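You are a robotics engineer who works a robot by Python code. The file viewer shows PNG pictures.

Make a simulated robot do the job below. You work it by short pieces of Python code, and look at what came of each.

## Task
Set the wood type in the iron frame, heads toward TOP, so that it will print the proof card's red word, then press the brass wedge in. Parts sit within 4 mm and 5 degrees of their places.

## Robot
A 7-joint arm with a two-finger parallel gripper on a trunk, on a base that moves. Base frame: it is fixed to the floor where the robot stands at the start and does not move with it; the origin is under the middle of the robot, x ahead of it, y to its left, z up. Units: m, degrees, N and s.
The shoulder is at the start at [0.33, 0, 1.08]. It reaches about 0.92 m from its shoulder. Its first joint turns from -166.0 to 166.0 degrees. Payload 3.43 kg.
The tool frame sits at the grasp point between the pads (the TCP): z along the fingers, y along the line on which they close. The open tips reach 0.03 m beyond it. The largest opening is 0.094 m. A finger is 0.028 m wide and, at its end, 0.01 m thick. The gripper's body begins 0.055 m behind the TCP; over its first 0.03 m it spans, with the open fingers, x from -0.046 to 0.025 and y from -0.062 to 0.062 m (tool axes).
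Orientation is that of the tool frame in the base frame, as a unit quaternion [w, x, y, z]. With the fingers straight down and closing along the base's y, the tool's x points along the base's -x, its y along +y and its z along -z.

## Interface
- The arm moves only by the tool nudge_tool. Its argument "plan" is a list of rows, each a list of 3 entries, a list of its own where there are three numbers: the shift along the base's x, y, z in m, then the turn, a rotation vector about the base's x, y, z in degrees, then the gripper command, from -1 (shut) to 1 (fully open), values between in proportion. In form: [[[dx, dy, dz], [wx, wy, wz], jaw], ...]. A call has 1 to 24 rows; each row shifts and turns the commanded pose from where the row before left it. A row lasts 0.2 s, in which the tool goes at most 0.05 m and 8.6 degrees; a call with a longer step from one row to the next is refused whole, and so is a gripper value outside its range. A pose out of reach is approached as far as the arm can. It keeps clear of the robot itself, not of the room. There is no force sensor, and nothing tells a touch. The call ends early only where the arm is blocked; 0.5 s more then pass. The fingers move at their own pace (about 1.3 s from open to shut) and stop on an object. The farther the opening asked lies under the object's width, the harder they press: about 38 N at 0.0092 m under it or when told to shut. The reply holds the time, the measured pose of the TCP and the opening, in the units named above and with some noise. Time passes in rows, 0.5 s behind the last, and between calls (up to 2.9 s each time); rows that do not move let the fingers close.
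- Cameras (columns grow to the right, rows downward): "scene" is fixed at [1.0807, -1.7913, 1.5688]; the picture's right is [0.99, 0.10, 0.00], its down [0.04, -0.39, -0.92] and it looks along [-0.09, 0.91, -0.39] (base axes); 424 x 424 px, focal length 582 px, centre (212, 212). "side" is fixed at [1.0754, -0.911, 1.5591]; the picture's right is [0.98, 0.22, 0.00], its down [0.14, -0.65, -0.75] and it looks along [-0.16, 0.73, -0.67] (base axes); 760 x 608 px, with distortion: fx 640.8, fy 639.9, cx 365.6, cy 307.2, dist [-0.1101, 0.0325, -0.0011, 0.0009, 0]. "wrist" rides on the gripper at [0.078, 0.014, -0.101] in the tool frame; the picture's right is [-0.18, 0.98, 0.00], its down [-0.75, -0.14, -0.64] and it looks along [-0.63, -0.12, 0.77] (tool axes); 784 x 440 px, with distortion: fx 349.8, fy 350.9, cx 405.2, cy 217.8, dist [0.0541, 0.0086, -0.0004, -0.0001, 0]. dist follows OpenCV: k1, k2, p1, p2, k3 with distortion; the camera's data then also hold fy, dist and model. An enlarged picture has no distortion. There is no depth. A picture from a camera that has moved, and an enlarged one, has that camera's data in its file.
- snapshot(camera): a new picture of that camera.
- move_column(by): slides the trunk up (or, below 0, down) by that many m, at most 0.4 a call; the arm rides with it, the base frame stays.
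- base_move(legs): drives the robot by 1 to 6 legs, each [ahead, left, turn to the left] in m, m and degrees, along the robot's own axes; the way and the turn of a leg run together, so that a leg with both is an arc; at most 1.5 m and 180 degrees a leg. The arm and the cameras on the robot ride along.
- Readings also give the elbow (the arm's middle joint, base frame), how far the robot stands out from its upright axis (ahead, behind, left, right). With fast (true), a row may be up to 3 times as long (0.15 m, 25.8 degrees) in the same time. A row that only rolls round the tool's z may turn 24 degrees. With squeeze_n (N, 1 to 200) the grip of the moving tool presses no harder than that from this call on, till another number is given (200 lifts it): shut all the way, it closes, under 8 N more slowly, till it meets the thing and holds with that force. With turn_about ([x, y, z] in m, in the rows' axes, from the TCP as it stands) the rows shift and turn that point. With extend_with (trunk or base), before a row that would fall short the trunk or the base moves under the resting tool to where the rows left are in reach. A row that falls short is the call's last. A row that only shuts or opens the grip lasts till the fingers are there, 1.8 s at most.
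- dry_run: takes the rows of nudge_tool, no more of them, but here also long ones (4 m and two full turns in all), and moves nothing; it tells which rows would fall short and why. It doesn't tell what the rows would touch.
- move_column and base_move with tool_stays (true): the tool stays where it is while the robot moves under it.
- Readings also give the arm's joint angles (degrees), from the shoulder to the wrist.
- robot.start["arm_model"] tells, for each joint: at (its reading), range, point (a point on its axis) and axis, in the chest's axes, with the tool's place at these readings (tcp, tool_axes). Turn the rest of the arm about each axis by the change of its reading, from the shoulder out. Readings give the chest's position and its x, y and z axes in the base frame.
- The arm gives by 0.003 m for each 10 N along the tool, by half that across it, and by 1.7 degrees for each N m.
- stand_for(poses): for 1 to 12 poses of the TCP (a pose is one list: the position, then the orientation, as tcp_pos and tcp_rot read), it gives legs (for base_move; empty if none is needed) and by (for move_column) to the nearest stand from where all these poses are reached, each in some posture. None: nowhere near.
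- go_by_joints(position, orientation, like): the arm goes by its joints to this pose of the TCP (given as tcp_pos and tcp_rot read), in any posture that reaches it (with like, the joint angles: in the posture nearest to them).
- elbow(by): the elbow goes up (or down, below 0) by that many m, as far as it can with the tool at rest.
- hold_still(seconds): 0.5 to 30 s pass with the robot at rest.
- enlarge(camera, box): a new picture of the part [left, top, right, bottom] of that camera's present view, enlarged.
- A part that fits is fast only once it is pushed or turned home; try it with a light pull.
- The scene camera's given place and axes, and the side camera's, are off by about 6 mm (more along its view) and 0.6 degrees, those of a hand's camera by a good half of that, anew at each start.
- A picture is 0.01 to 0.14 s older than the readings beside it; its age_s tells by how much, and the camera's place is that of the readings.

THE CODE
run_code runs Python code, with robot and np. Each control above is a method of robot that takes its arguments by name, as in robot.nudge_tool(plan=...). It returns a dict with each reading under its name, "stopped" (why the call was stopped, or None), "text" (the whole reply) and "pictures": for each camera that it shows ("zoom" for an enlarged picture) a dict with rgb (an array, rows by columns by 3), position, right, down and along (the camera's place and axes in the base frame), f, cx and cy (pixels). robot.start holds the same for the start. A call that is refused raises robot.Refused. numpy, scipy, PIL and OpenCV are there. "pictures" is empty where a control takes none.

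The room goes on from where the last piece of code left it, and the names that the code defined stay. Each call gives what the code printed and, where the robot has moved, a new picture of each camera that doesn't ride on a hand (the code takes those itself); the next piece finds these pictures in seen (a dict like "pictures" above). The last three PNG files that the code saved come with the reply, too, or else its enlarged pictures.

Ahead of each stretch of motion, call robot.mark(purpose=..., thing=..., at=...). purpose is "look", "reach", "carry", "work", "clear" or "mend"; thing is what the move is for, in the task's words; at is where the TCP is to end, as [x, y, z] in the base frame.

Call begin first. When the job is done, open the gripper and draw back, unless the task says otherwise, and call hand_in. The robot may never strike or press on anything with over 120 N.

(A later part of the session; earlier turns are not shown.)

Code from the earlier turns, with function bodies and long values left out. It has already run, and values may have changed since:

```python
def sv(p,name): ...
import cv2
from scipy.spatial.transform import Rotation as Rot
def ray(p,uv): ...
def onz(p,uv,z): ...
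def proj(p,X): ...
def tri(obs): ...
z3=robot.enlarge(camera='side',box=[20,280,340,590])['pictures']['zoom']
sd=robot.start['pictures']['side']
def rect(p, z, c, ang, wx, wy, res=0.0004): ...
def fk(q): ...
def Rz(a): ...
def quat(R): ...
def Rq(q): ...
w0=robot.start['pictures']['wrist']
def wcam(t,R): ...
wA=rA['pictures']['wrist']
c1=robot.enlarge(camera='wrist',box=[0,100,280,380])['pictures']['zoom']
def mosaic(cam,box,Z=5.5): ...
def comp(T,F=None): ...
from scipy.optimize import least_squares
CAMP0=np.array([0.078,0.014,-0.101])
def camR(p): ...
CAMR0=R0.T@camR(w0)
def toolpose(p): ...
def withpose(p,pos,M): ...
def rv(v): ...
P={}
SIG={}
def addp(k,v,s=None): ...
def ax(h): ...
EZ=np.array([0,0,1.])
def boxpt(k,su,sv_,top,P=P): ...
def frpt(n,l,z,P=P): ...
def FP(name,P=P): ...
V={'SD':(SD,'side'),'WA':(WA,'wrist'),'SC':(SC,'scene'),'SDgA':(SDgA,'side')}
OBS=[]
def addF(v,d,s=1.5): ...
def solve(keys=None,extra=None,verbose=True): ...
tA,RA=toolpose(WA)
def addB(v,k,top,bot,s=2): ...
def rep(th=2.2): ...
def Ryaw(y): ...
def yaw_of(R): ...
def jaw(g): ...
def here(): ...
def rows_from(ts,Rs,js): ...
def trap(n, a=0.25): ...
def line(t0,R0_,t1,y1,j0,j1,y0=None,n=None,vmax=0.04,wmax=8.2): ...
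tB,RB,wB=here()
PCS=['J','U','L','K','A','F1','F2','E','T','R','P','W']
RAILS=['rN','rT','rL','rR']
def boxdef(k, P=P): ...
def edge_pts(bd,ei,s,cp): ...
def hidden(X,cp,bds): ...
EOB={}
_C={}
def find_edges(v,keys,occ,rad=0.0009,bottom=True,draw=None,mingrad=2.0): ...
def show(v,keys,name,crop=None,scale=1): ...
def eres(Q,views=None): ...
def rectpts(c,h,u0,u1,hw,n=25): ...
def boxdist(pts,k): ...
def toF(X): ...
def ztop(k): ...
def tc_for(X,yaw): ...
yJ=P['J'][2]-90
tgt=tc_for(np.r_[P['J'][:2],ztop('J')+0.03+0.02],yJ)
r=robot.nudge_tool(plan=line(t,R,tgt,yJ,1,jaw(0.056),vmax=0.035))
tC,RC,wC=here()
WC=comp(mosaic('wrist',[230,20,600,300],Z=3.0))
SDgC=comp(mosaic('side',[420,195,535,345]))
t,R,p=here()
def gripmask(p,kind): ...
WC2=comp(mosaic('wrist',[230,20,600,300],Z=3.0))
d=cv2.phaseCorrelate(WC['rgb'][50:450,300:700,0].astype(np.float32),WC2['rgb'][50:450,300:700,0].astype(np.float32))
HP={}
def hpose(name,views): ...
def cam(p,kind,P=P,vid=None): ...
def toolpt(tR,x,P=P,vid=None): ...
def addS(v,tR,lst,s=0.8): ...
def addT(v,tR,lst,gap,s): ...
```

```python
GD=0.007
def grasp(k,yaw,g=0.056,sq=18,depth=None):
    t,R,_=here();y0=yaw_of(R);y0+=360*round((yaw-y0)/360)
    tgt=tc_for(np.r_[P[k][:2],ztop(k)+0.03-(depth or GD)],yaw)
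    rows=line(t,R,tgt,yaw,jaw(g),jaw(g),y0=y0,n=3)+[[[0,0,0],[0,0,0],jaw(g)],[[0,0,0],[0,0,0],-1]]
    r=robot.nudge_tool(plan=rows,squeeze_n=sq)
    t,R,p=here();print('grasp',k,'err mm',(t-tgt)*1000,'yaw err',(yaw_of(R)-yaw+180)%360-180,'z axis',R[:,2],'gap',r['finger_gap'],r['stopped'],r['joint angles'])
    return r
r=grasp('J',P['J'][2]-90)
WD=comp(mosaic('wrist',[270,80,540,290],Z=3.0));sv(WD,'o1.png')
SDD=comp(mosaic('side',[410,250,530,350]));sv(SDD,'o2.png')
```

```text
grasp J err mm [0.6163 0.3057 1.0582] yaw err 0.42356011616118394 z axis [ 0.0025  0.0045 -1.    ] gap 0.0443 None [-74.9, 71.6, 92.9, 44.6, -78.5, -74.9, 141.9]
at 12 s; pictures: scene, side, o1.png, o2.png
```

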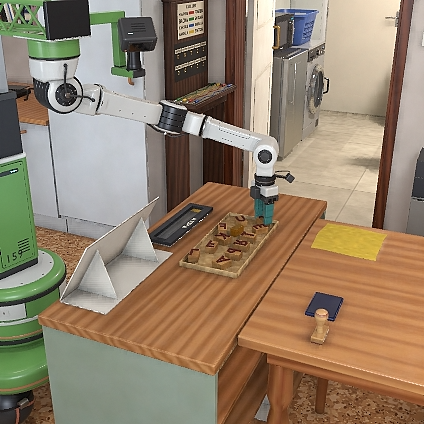

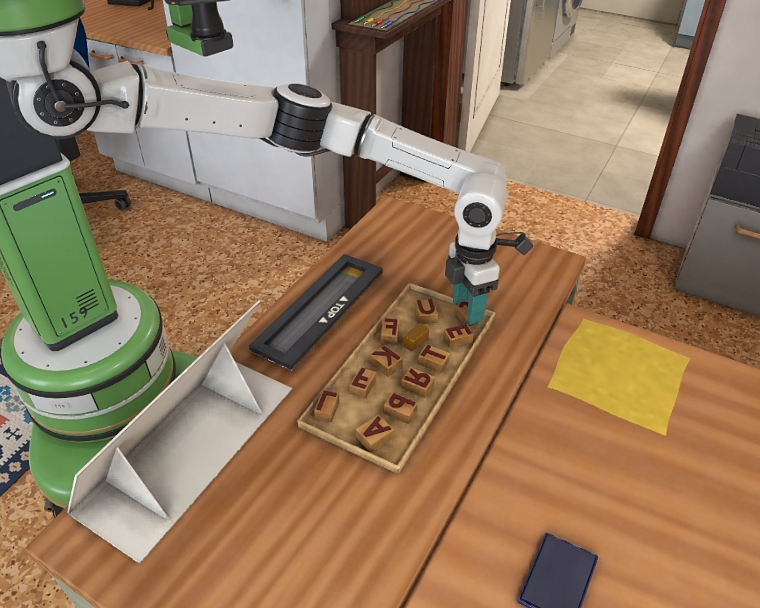

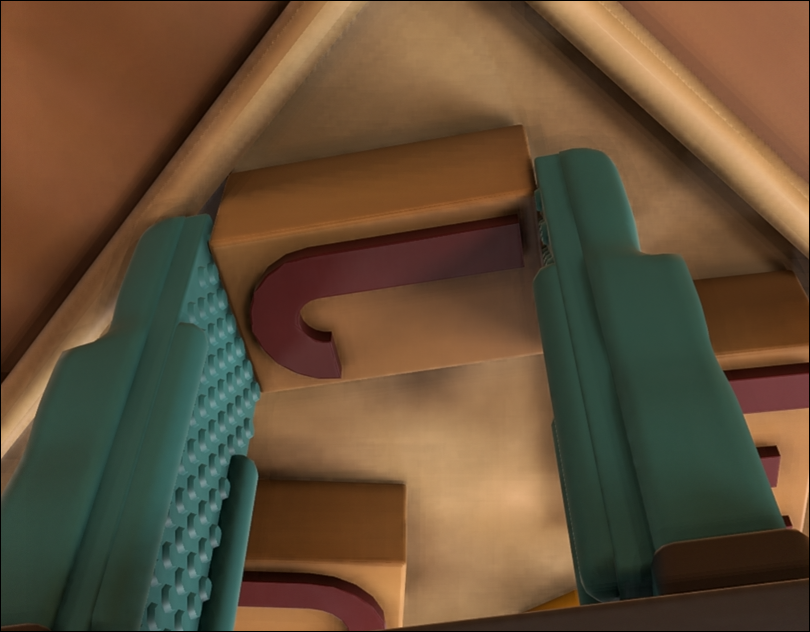

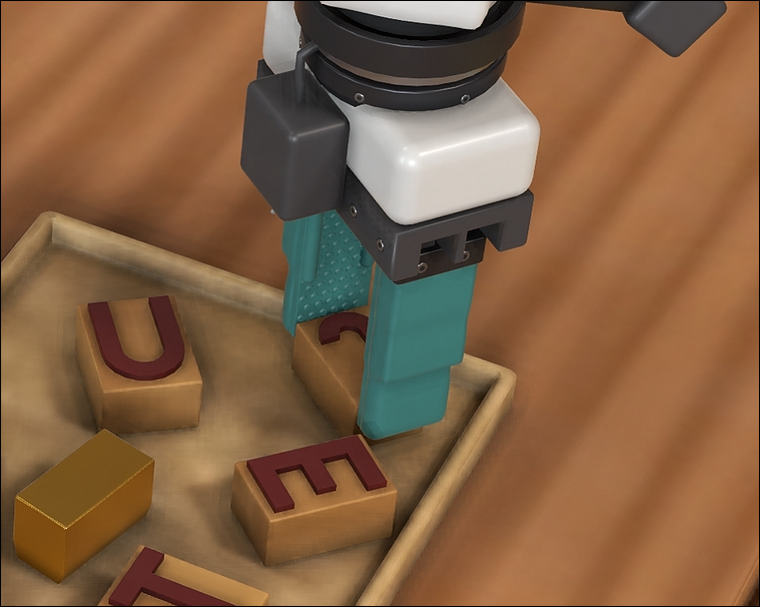

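```python
z3c=cam(z3,'side');wAc=cam(wA,'wrist',vid='WA');c1c=cam(c1,'wrist',vid='WA')
H1,W1=c1['rgb'].shape[:2]
X,e=tri([(z3c,(187,375)),(c1c,(W1-1-699,H1-1-112))]);print('card top far end',X,toF(X),e)
Xc=onz(z3c,(544,40),X[2])[0];print('card top near frame',Xc,toF(Xc))
ORDER=['J','U','L','K','A','F2','F1','E']
def slots(gap=0.0003):
    l=-P['fdim'][1];o={}
    for k in ORDER: o[k]=l+gap+P[k][3]/2;l+=gap+P[k][3]
    return o,l
print(slots())
t,R,_=here()
CMD={'t':t-np.array([0,0.0002,0.0005]),'R':Ryaw(yaw_of(R)-0.1)};CMD['R']=rv(Rot.from_matrix(R@Ryaw(yaw_of(R)).T).as_rotvec(degrees=True))@CMD['R']
LOG=[]
def run(rows,**kw):
    r=robot.nudge_tool(plan=rows,**kw)
    for d,w_,j in rows: CMD['t']=CMD['t']+d;CMD['R']=rv(w_)@CMD['R']
    t,R,p=here();e=np.r_[(t-CMD['t'])*1000,Rot.from_matrix(R@CMD['R'].T).as_rotvec(degrees=True)];LOG.append((t,e,r['joint angles']))
    print('t',r['time'],'pos',t,'yaw %.2f'%yaw_of(R),'zaxis',R[:2,2],'meas-cmd',e.round(2),'gap',r['finger_gap'],r['stopped'],r['joint angles'])
    return r
def arc(t0,R0_,y0,t1,y1,zc,j0,j1,vmax=0.04,wmax=8.3,up=3,down=3,pre=2,post=1):
    # up, over and down in one flowing path
    t0=np.array(t0,float);t1=np.array(t1,float);tilt=Rot.from_matrix(R0_@Ryaw(y0).T).as_rotvec(degrees=True)
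    m=4
    while True:
        s=trap(m,min(0.35,2.0/m));ds=np.diff(s).max()
        if ds*np.linalg.norm((t1-t0)[:2])<=vmax and ds*abs(y1-y0)<=wmax: break
        m+=1
    s=np.r_[np.zeros(pre),s,np.ones(post)];N=len(s)-1;i=np.arange(N+1)
    sm=lambda x:(lambda u:u*u*(3-2*u))(np.clip(x,0,1))
    z=t0[2]+(zc-t0[2])*sm(i/up)+(t1[2]-zc)*sm((i-(N-down))/down)
    ts=[np.r_[(t0+(t1-t0)*x)[:2],zz] for x,zz in zip(s,z)]
    return rows_from(ts,[rv(tilt*(1-x))@Ryaw(y0+(y1-y0)*x) for x in s],[j0+(j1-j0)*x for x in s])
def cyaw(near):
    y=yaw_of(CMD['R']);return y+360*round((near-y)/360)
SL,_=slots();yP=P['frame'][2]-90
zhold=t[2]-P['ztray'][0]   # TCP above the piece's underside
hov=frpt(0,SL['J']+0.0025,0.004+zhold)
rows=arc(CMD['t'],CMD['R'],cyaw(-147),hov,yP,t[2]+0.042,-1,-1)
print(len(rows),hov,zhold,robot.dry_run(plan=rows)['text'])
print(np.cumsum([x[0] for x in rows],0))
```

```text
card top far end [ 0.6567 -0.5794  0.927 ] [ 0.0364 -0.545   0.1594] [0.00018644526338497822, 0.00018644526338495806]
card top near frame [ 0.7686 -0.2379  0.927 ] [ 0.0298 -0.1857  0.1594]
({'J': np.float64(-0.12312976795098562), 'U': np.float64(-0.09241278294172257), 'L': np.float64(-0.06125009116372372), 'K': np.float64(-0.02968282911490901), 'A': np.float64(0.006869643817982241), 'F2': np.float64(0.04051336879476994), 'F1': np.float64(0.06964500834921487), 'E': np.float64(0.09874335602691635)}, np.float64(0.113121521683356))
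14 [ 0.7619 -0.1667  0.8163] 0.04460288793194411 every row is in reach
[[ 0.      0.      0.011 ]
 [ 0.      0.      0.0315]
 [-0.0087 -0.004   0.0425]
 [-0.0347 -0.0158  0.0425]
 [-0.0695 -0.0317  0.0425]
 [-0.1042 -0.0475  0.0425]
 [-0.139  -0.0634  0.0425]
 [-0.1737 -0.0792  0.0425]
 [-0.2085 -0.095   0.0425]
 [-0.2432 -0.1109  0.0425]
 [-0.278  -0.1267  0.0425]
 [-0.304  -0.1386  0.0356]
 [-0.3127 -0.1425  0.0229]
 [-0.3127 -0.1425  0.016 ]]
at 12 s; pictures: scene, side
```

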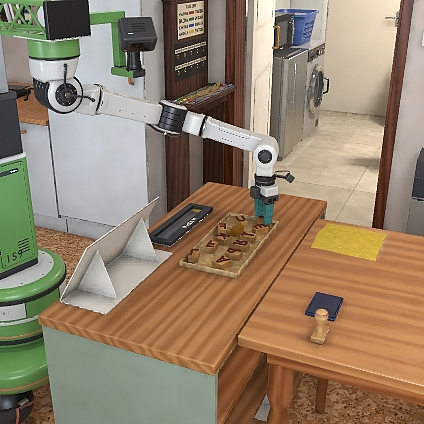

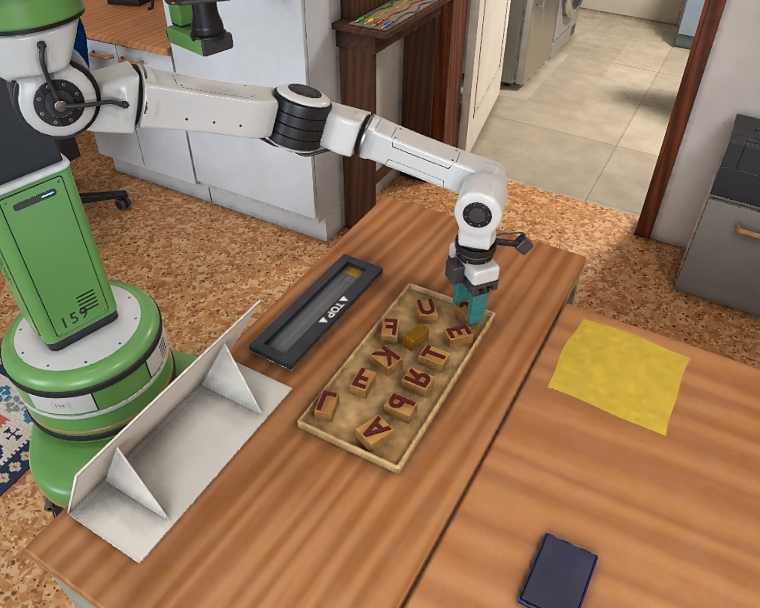

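```python
robot.mark(purpose='carry',thing='wood type J',at=frpt(0,SL['J'],-0.012+zhold).round(4).tolist())
r=run(rows)
def look(name,k,flip=0,box=(215,0,600,295),sbox=None):
    t,R,_=here()
    p=comp(mosaic('wrist',list(box),Z=3.2));V['W'+name]=(p,'wrist')
    q=proj(cam(sd,'side'),t+[0,0,-0.015])[0];sb=sbox or [q[0]-62,q[1]-50,q[0]+62,q[1]+50]
    s=robot.enlarge(camera='side',box=[float(x) for x in sb])['pictures']['zoom'];V['S'+name]=(s,'side')
    hpose('p'+name,['W'+name,'S'+name])
    if k:
        H=P['wdim'][1] if k=='W' else P['pdim'][1]
        addp(k+'@'+name,np.r_[t+R@[0,0,zhold-H/2],yaw_of(R)+90+flip,0,0],[.002,.002,.002,1.5,1,1])
    return t,R
tE,RE=look('E','J')
for v in('WE','SE'): print(find_edges(v,['J@E']+RAILS,['J@E']+RAILS,rad=0.001,mingrad=1.2))
show('WE',['J@E']+RAILS,'o1.png');show('SE',['J@E']+RAILS,'o2.png',scale=1.5)
```

```text
t 15.5 pos [ 0.7591 -0.1685  0.814 ] yaw -109.22 zaxis [ 0.001  -0.0013] meas-cmd [-2.79 -1.8  -2.22 -0.07 -0.06 -0.02] gap 0.0443 None [-105.1, 65.3, 111.2, 124.3, -57.8, -87.9, 51.6]
75
154
at 16 s; pictures: scene, side, o1.png, o2.png
```

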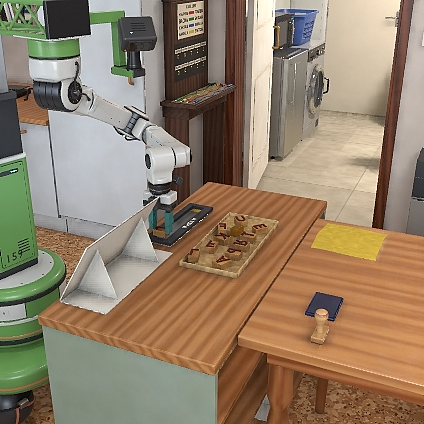

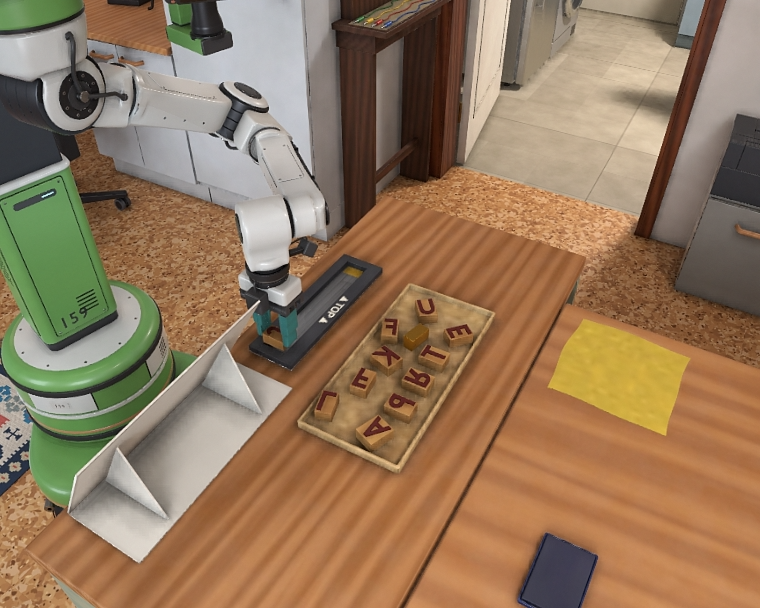

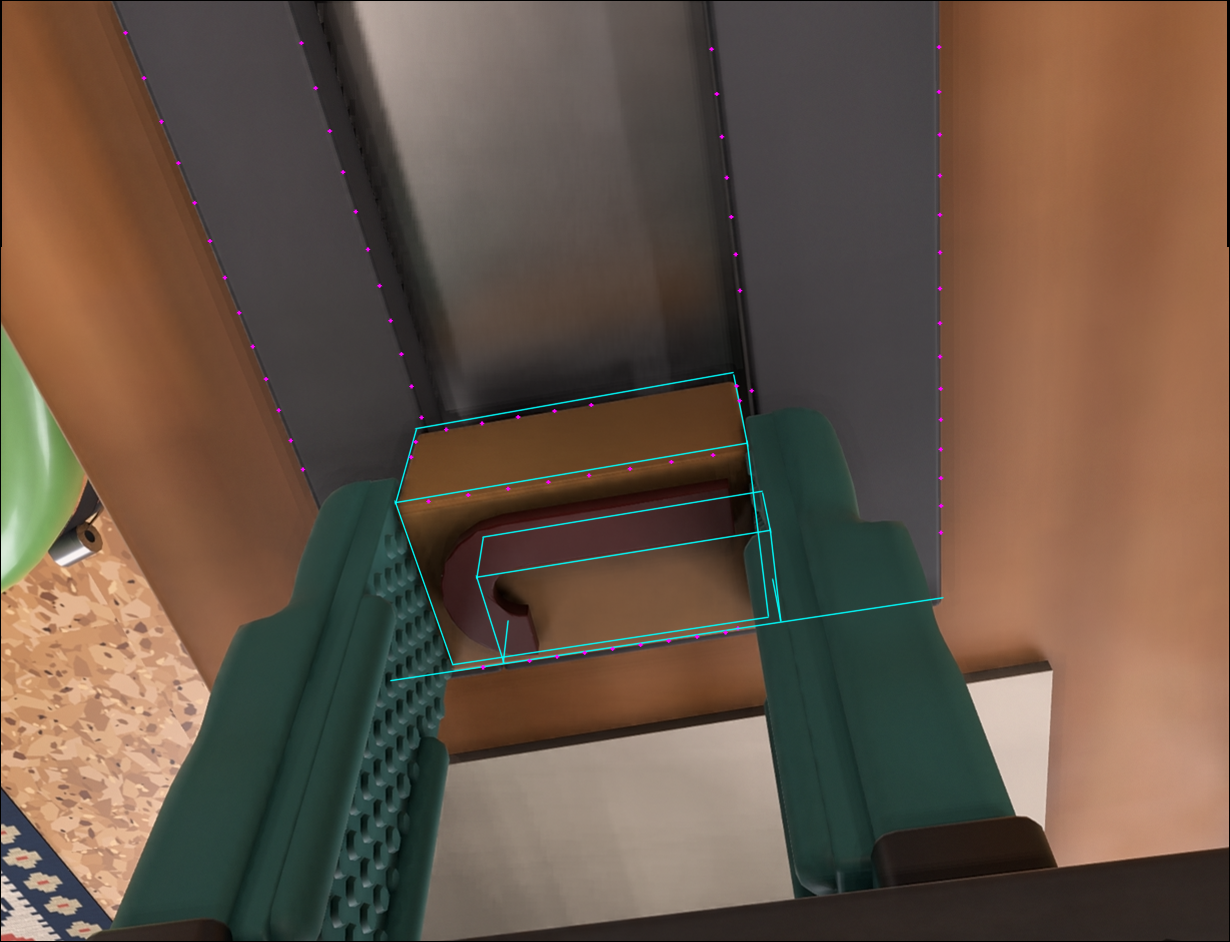

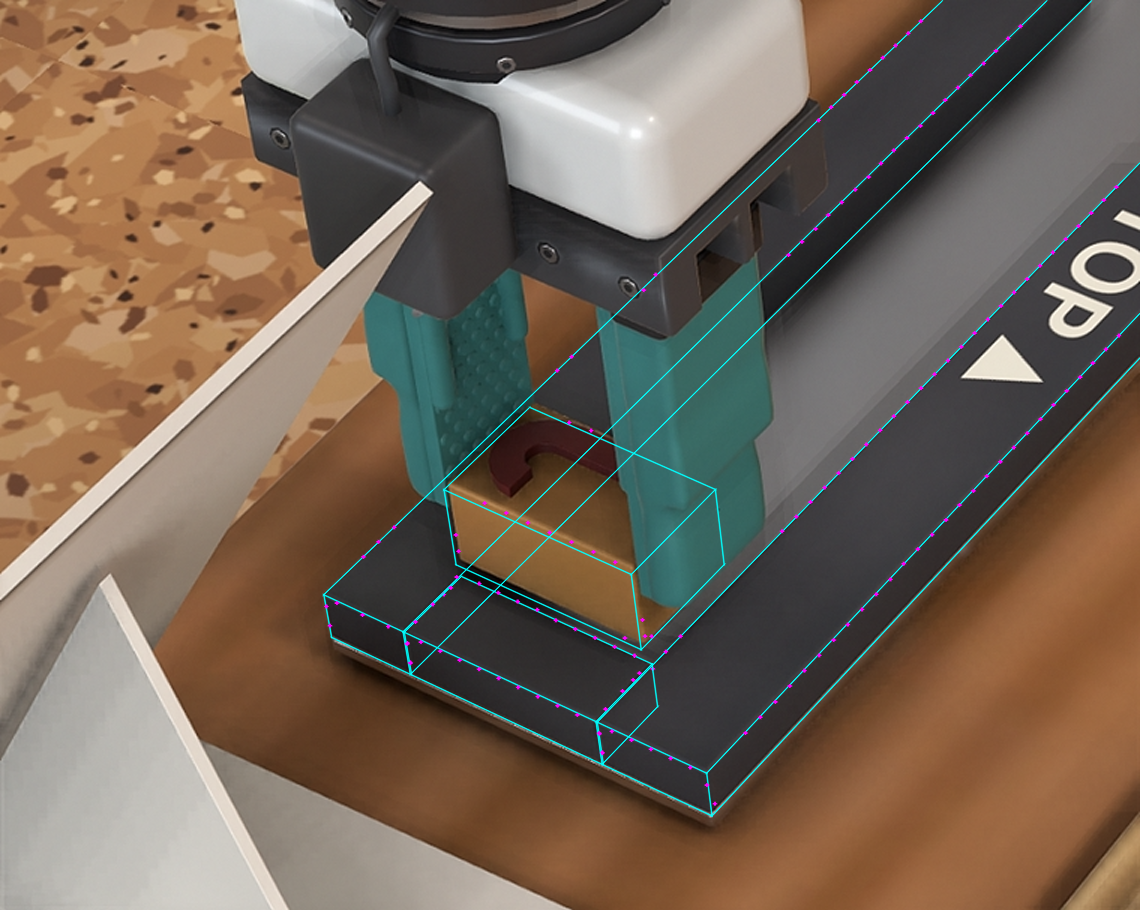

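```python
t,R,p=here();print('moved since',(t-tE)*1000,Rot.from_matrix(R@RE.T).as_rotvec(degrees=True));print(r['text'])
tE,RE=look('E','J')
for it,rad in enumerate((0.0018,0.001,0.0007)):
    for v in('WE','SE'): find_edges(v,['J@E']+RAILS,['J@E']+RAILS,rad=rad,mingrad=1.2)
    solve(keys=['J@E','pE'],extra=lambda Q:eres(Q,['WE','SE']),verbose=it==2)
print('piece in frame',toF(P['J@E'][:3]),P['J@E'][3]-P['frame'][2],'in tool',RE.T@(P['J@E'][:3]-tE-P['pE'][:3]))
show('WE',['J@E']+RAILS,'o1.png');show('SE',['J@E']+RAILS,'o2.png',scale=1.5)
```

```text
moved since [0. 0. 0.] [0. 0. 0.]
time: 15.5
tcp_pos: [0.7583, -0.1694, 0.8123]
tcp_rot: [0.0, 0.816, 0.579, 0.001]
finger_gap: 0.0443
joint angles: [-105.1, 65.3, 111.2, 124.3, -57.8, -87.9, 51.6]
elbow: [0.6103, 0.128, 1.0526]
joints allow a turn about the tool's z of: [110.0, -250.0]
trunk travel left (down, up): [-0.412, 0.198]
robot x, y, heading: [0.1947, 0.0046, -32.9]
stands out: [0.631, 0.45, 0.411, 0.332]
chest position: [0.4729, -0.1777, 1.2181]
chest axes: [[0.8364, -0.5481, -0.0001], [0.5481, 0.8364, -0.0001], [0.0002, 0.0, 1.0]]
rms 0.6441921386147932
J@E [  0.7598  -0.1682   0.781  -18.9819  -1.2757  -0.4001] +- [0.0001 0.0002 0.0003 0.2983 0.3361 0.4502]
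pE [ 0.0007  0.0006 -0.0002  0.0359  0.0389 -0.0362] +- [0.0001 0.0003 0.0001 0.0784 0.081  0.0607]
piece in frame [-0.0014 -0.1228  0.0133] 0.21915593208314021 in tool [-0.0003  0.0001  0.0329]
at 16 s; pictures: o1.png, o2.png
```

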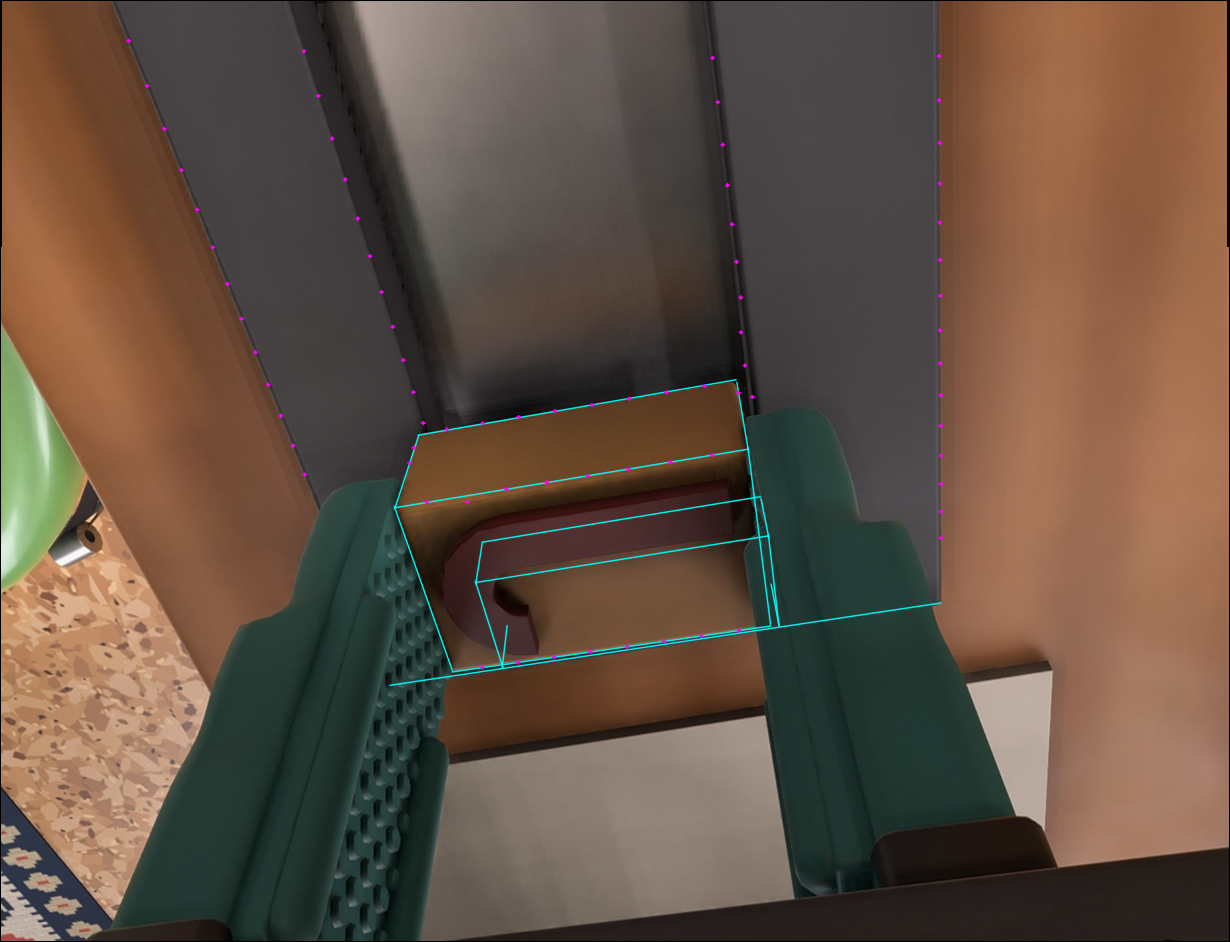

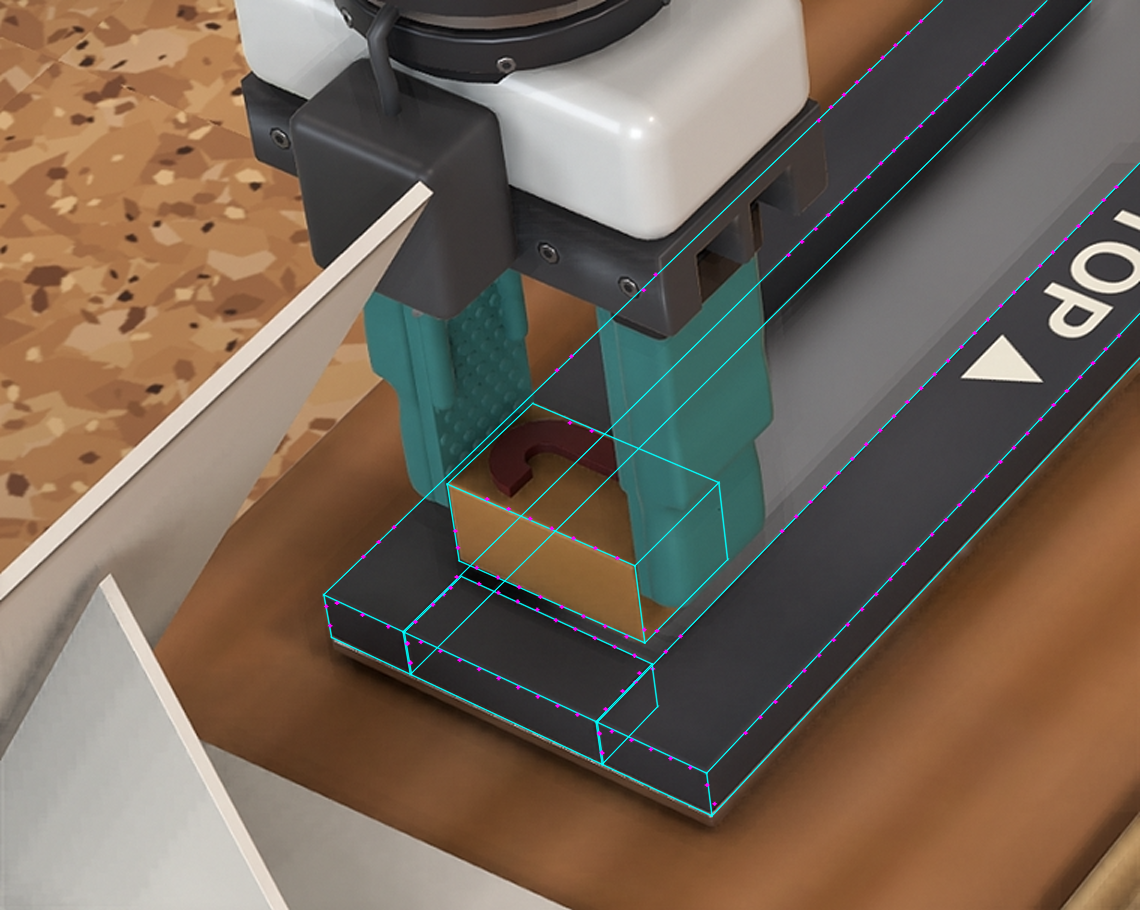

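```python
un,ul=ax(P['frame'][2])
def measure(name,k,others=(),flip=0,draw=True,inh=None,box=(215,0,600,295)):
    t,R=look(name,k,flip,box=box);key=k+'@'+name
    if inh is not None: addp(key,np.r_[t+R@inh,yaw_of(R)+90+flip,0,0],[.001,.001,.001,1,.4,.4])
    else: SIG[key][1][4:]=0.4
    ks=[key]+list(others)+RAILS;vs=['W'+name,'S'+name]
    for it,rad in enumerate((0.0015,0.001,0.0007)):
        for v in vs: find_edges(v,ks,ks,rad=rad,mingrad=1.2)
        sol(keys=[key,'p'+name],views=vs)
    f=toF(P[key][:3]);dy=(P[key][3]-P['frame'][2]+180)%360-180;ih=R.T@(P[key][:3]-t-P['p'+name][:3])
    print(key,'n,l,z mm',(f*1000).round(2),'yaw',round(dy,2),'tilt',P[key][4:].round(2),'in tool',(ih*1000).round(2),'pose corr',(P['p'+name][:3]*1000).round(2),'rms',[round(float(np.sqrt(np.mean(eres(P,[v])**2))),2) for v in vs])
    if draw: show(vs[0],ks,'o1.png');show(vs[1],ks,'o2.png',scale=1.3)
    return f,dy,ih
def sol(keys,views):
    sz=[P[k].size for k in keys];x0=np.concatenate([P[k] for k in keys])
    def un_(x):
        Q=dict(P);i=0
        for k,s in zip(keys,sz): Q[k]=x[i:i+s];i+=s
        return Q
    def res(x):
        Q=un_(x);return np.concatenate([eres(Q,views)]+[(Q[k]-SIG[k][0])/SIG[k][1] for k in keys if k in SIG])
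    s=least_squares(res,x0,x_scale='jac',loss='soft_l1',f_scale=1.5,max_nfev=30);P.update(un_(s.x))
d=un*0.0014+ul*0.0022
r=run([[(d/2).tolist(),[0,0,0],-1]]*2)
f,dy,ih=measure('F','J',inh=np.array([-0.0003,0.0001,0.0332]))
```

```text
t 16.2 pos [ 0.7627 -0.1656  0.8146] yaw -109.31 zaxis [ 0.0007 -0.0006] meas-cmd [-1.27 -0.58 -1.65 -0.03 -0.04 -0.11] gap 0.0443 None [-105.1, 65.4, 110.9, 123.9, -58.1, -87.8, 52.2]
J@F n,l,z mm [   0.71 -120.04   13.44] yaw -0.12 tilt [-0.97 -0.04] in tool [-0.5  -0.   33.21] pose corr [ 0.23 -0.21 -0.31] rms [0.48, 1.01]
at 16 s; pictures: scene, side, o1.png, o2.png
```

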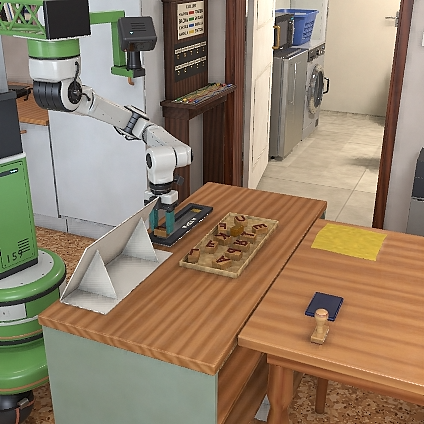

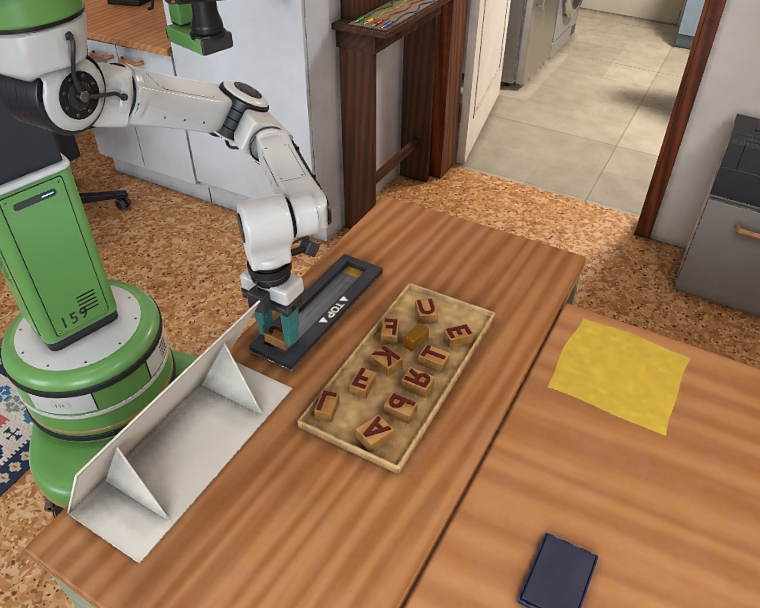

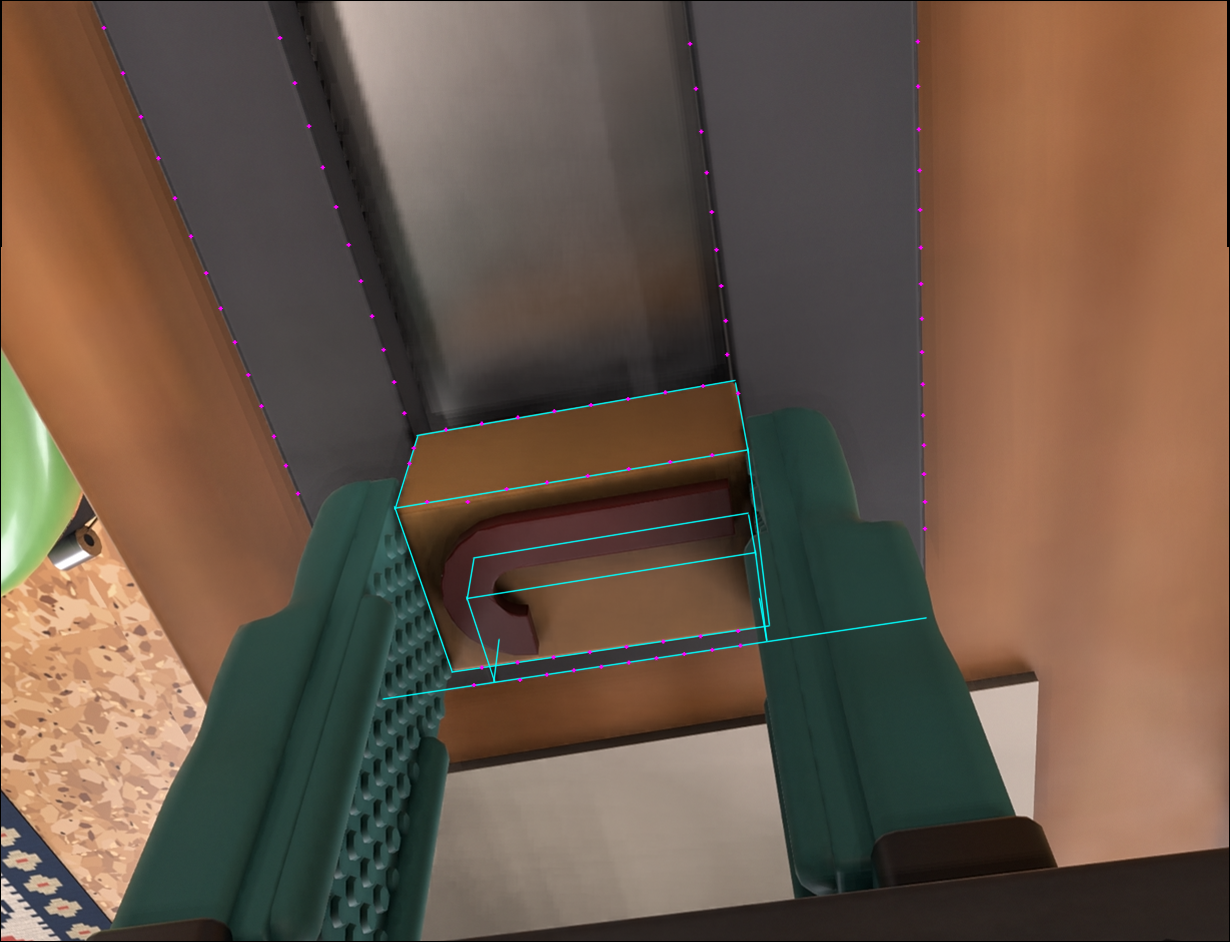

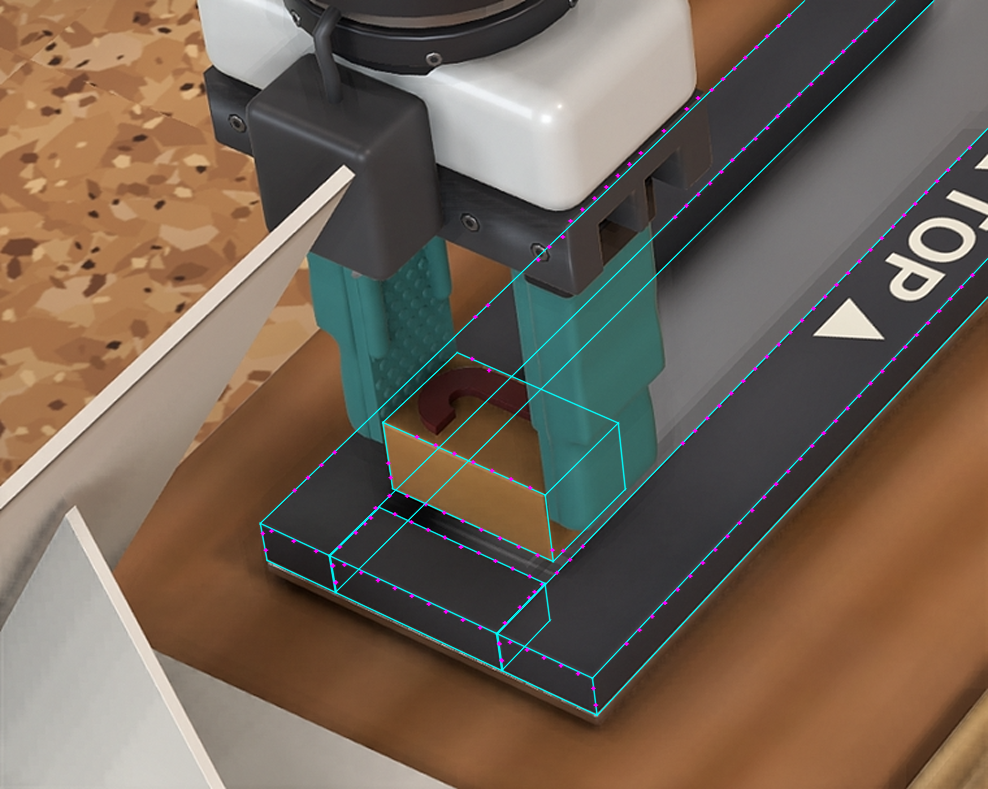

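```python
def fr(n,l,z,j=-1,w=0): return [(un*n/1000+ul*l/1000+EZ*z/1000).tolist(),[0,0,float(w)],float(j)]
r=run([fr(-0.6,0,-1.5),fr(0,0,-2.5),fr(0,0,-3.5)])
f,dy,ih=measure('G','J',inh=ih)
```

```text
t 17.1 pos [ 0.7632 -0.1644  0.8072] yaw -109.34 zaxis [0.0002 0.0004] meas-cmd [-0.19  0.44 -1.6   0.02 -0.01 -0.14] gap 0.0443 None [-105.3, 65.1, 111.7, 123.0, -57.4, -87.0, 52.6]
J@G n,l,z mm [   0.52 -118.49    6.37] yaw -0.25 tilt [-0.98  0.07] in tool [-0.39  0.08 33.04] pose corr [-0.04 -0.02 -0.09] rms [0.49, 0.68]
at 17 s; pictures: scene, side, o1.png, o2.png
```

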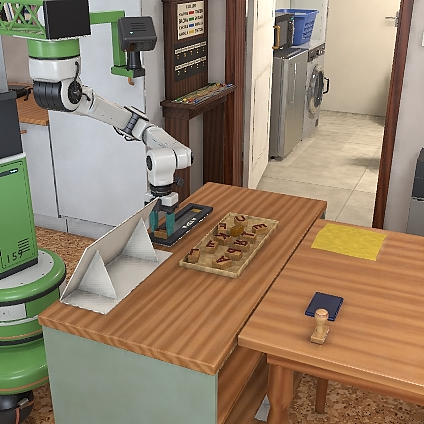

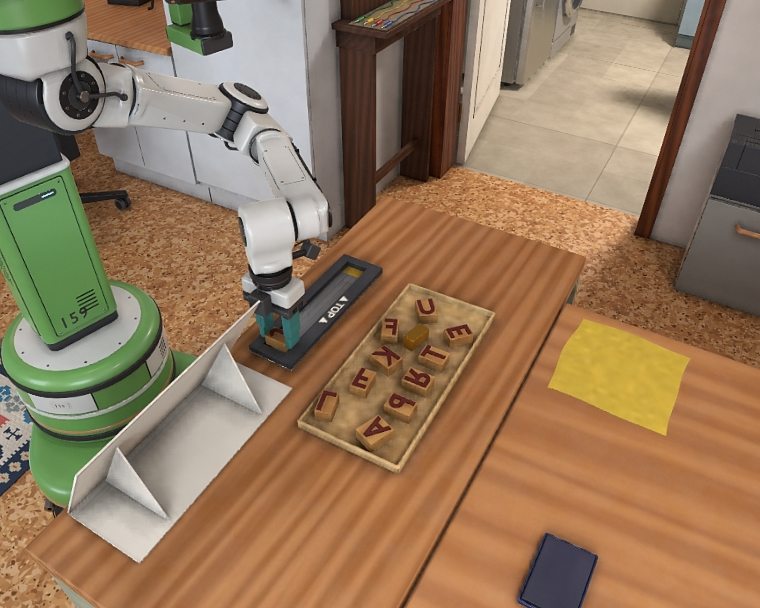

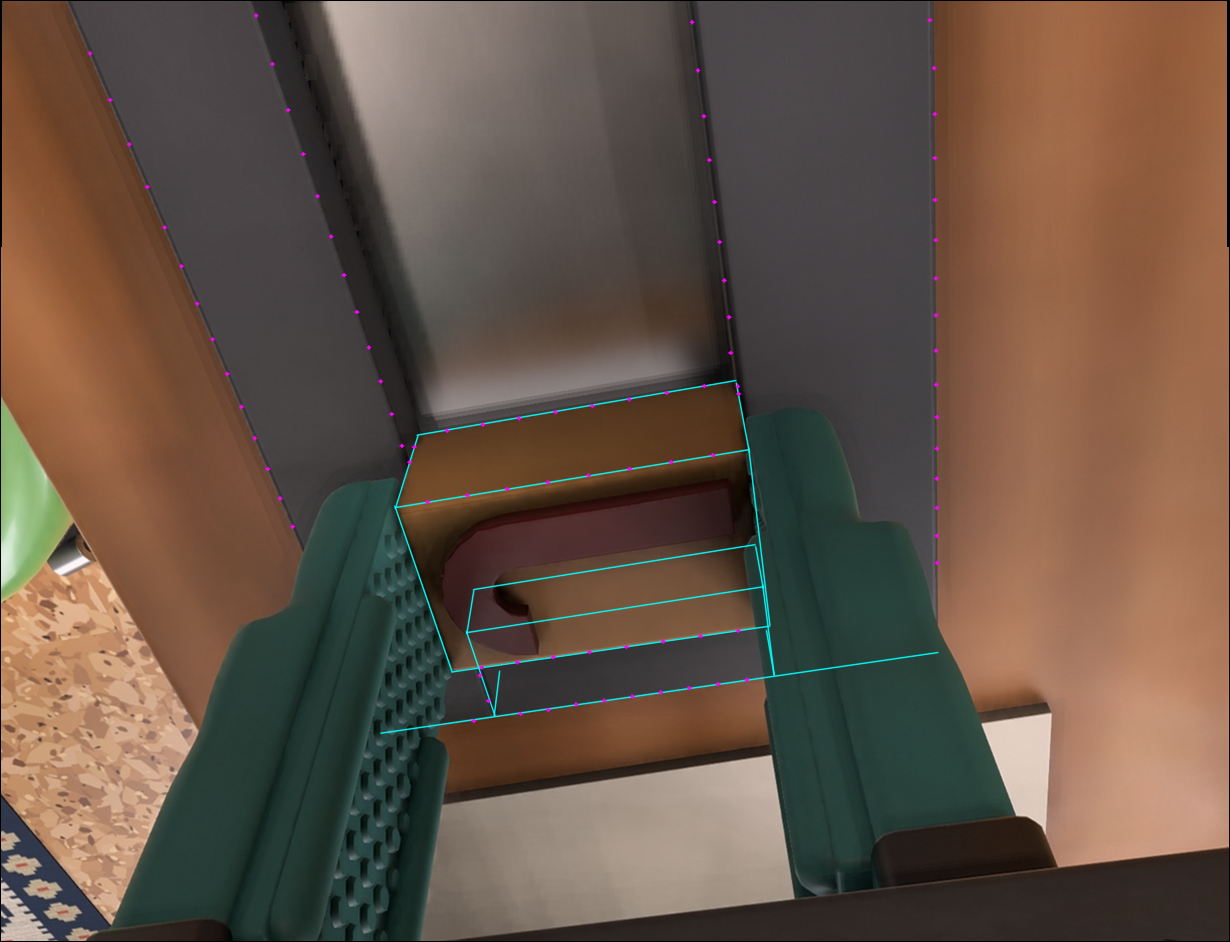

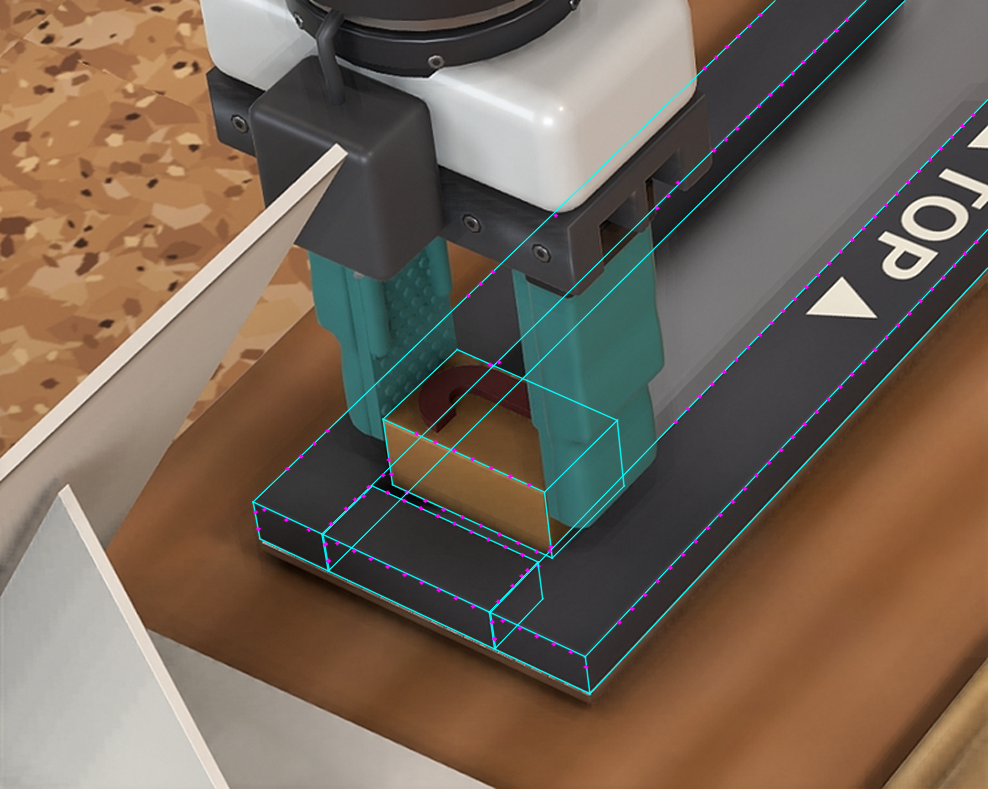

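```python
t,R,_=here();CMD['t']=t+P['pG'][:3];CMD['R']=rv(P['pG'][3:])@R
r=run([fr(-0.3,-2,-3,w=0.15),fr(-0.1,-2,-3),fr(0,-0.7,-2)])
f,dy,ih=measure('H','J',inh=ih)
```

```text
t 18.0 pos [ 0.7618 -0.1688  0.8004] yaw -109.16 zaxis [-0.0003  0.0008] meas-cmd [ 0.63 -0.05  1.28 -0.03  0.02  0.02] gap 0.0443 None [-104.8, 64.4, 112.5, 122.7, -56.4, -86.8, 52.0]
J@H n,l,z mm [   0.77 -122.98    0.05] yaw -0.21 tilt [-0.79  0.07] in tool [-0.1  0.3 32.6] pose corr [-0.24 -0.19 -0.04] rms [0.38, 0.65]
at 18 s; pictures: scene, side, o1.png, o2.png
```

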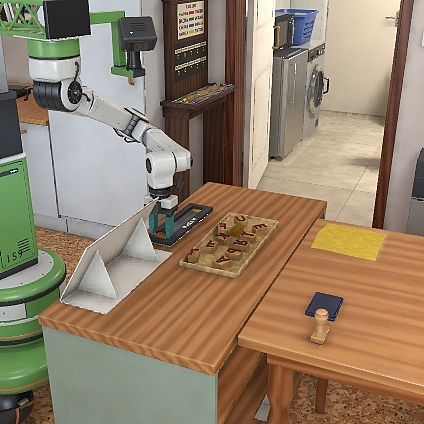

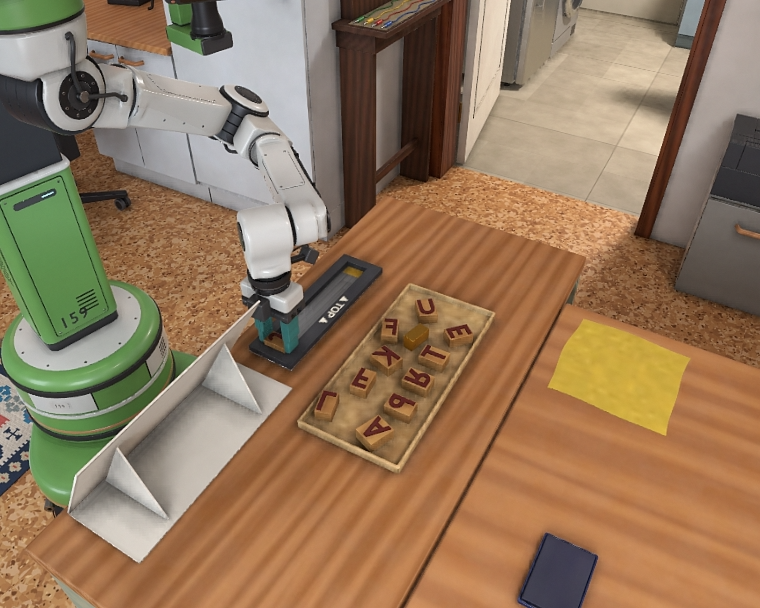

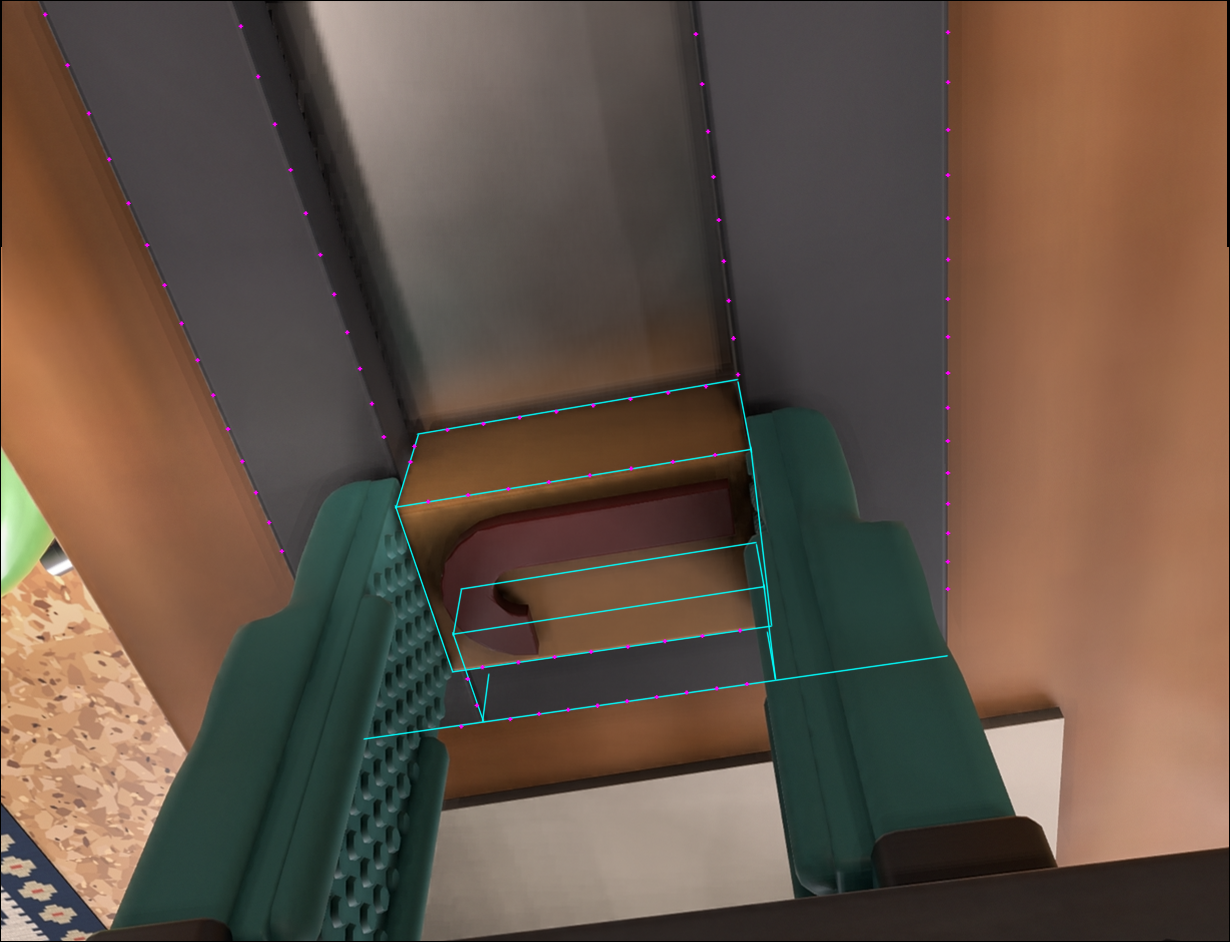

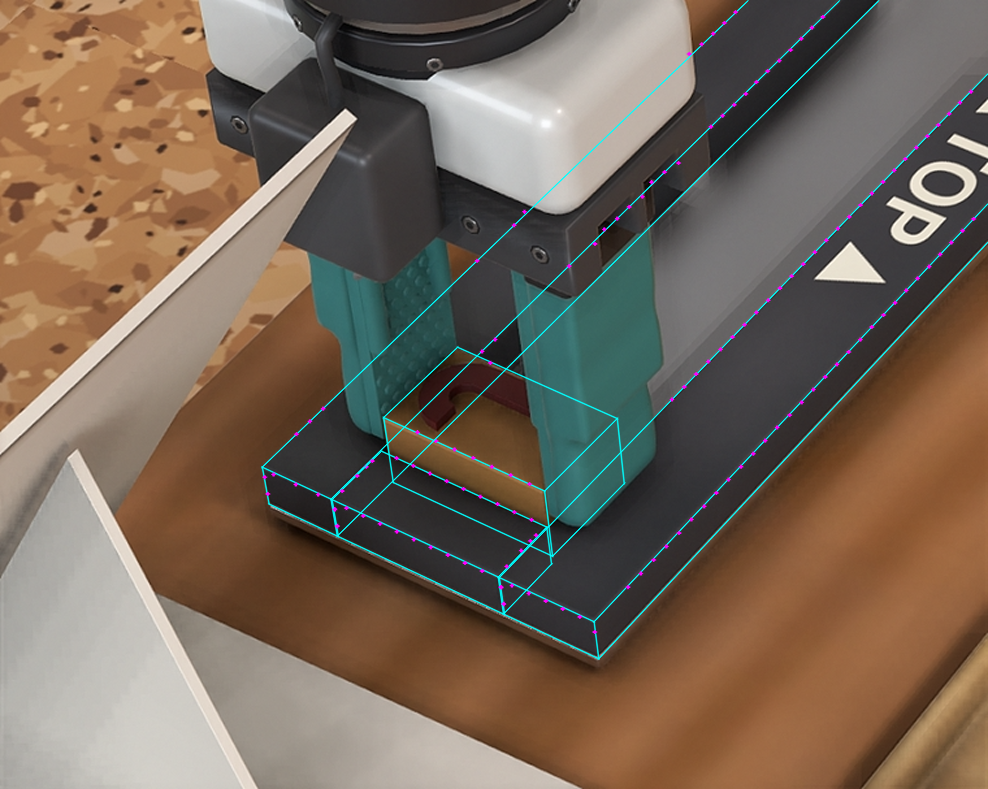

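```python
cA=frpt(0.030,-0.1857,0.1594);cB=frpt(0.0364,-0.545,0.1594);cC=frpt(-0.066,-0.1857,-0.012);cD=frpt(-0.060,-0.545,-0.012)
aa=np.linspace(0,1,60)[:,None]
CARD=np.vstack([cA+(cB-cA)*aa,cA+(cC-cA)*aa]+[cA+(cC-cA)*s+(cB-cA)*aa for s in(.1,.2,.4)]+[frpt(0.015,-0.245,0.13)+(frpt(0.07,-0.245,-0.012)-frpt(0.015,-0.245,0.13))*aa])
GB=[((0,0,-0.08),(0.026,0.064,0.03)),((-0.034,0,-0.078),(0.014,0.02,0.028)),((0.09,0.018,-0.115),(0.024,0.024,0.024)),((0,0,-0.01),(0.015,0.048,0.04))]
def cardclear(rows):
    t=CMD['t'].copy();R=CMD['R'].copy();best=1
    for d,w_,j in rows:
        for _ in range(3):
            t=t+np.array(d)/3;R=rv(np.array(w_)/3)@R;q=(CARD-t)@R
            for c,h in GB: best=min(best,np.linalg.norm(np.maximum(np.abs(q-c)-h,0),axis=1).min())
            rr=np.hypot(q[:,0],q[:,1])
            best=min(best,np.hypot(np.maximum(rr-0.046,0),np.maximum(q[:,2]+0.10,0)).min(),np.hypot(np.maximum(rr-0.085,0),np.maximum(q[:,2]+0.15,0)).min())
    return best
GO=jaw(0.056)
def to_next(k,yaw,y0near,zc=0.838):
    hov=tc_for(np.r_[P[k][:2],ztop(k)+0.03+0.016],yaw)
    return arc(CMD['t'],CMD['R'],cyaw(y0near),hov,yaw,max(zc,hov[2]),GO,GO,up=3,down=3,pre=1,post=0)
yU=P['U'][2]-90
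rows=to_next('U',yU,-109);print(len(rows),cardclear(rows),robot.dry_run(plan=rows)['text'])
print(np.cumsum([x[0]+x[1][2:] for x in rows],0)[:5])
```

```text
19 0.01475350750747746 every row is in reach
[[ 0.      0.      0.0101  0.    ]
 [ 0.0037  0.0021  0.0288  2.0209]
 [ 0.015   0.0085  0.0389  8.0836]
 [ 0.03    0.017   0.0389 16.1671]
 [ 0.045   0.0255  0.0389 24.2507]]
at 18 s; pictures: scene, side
```

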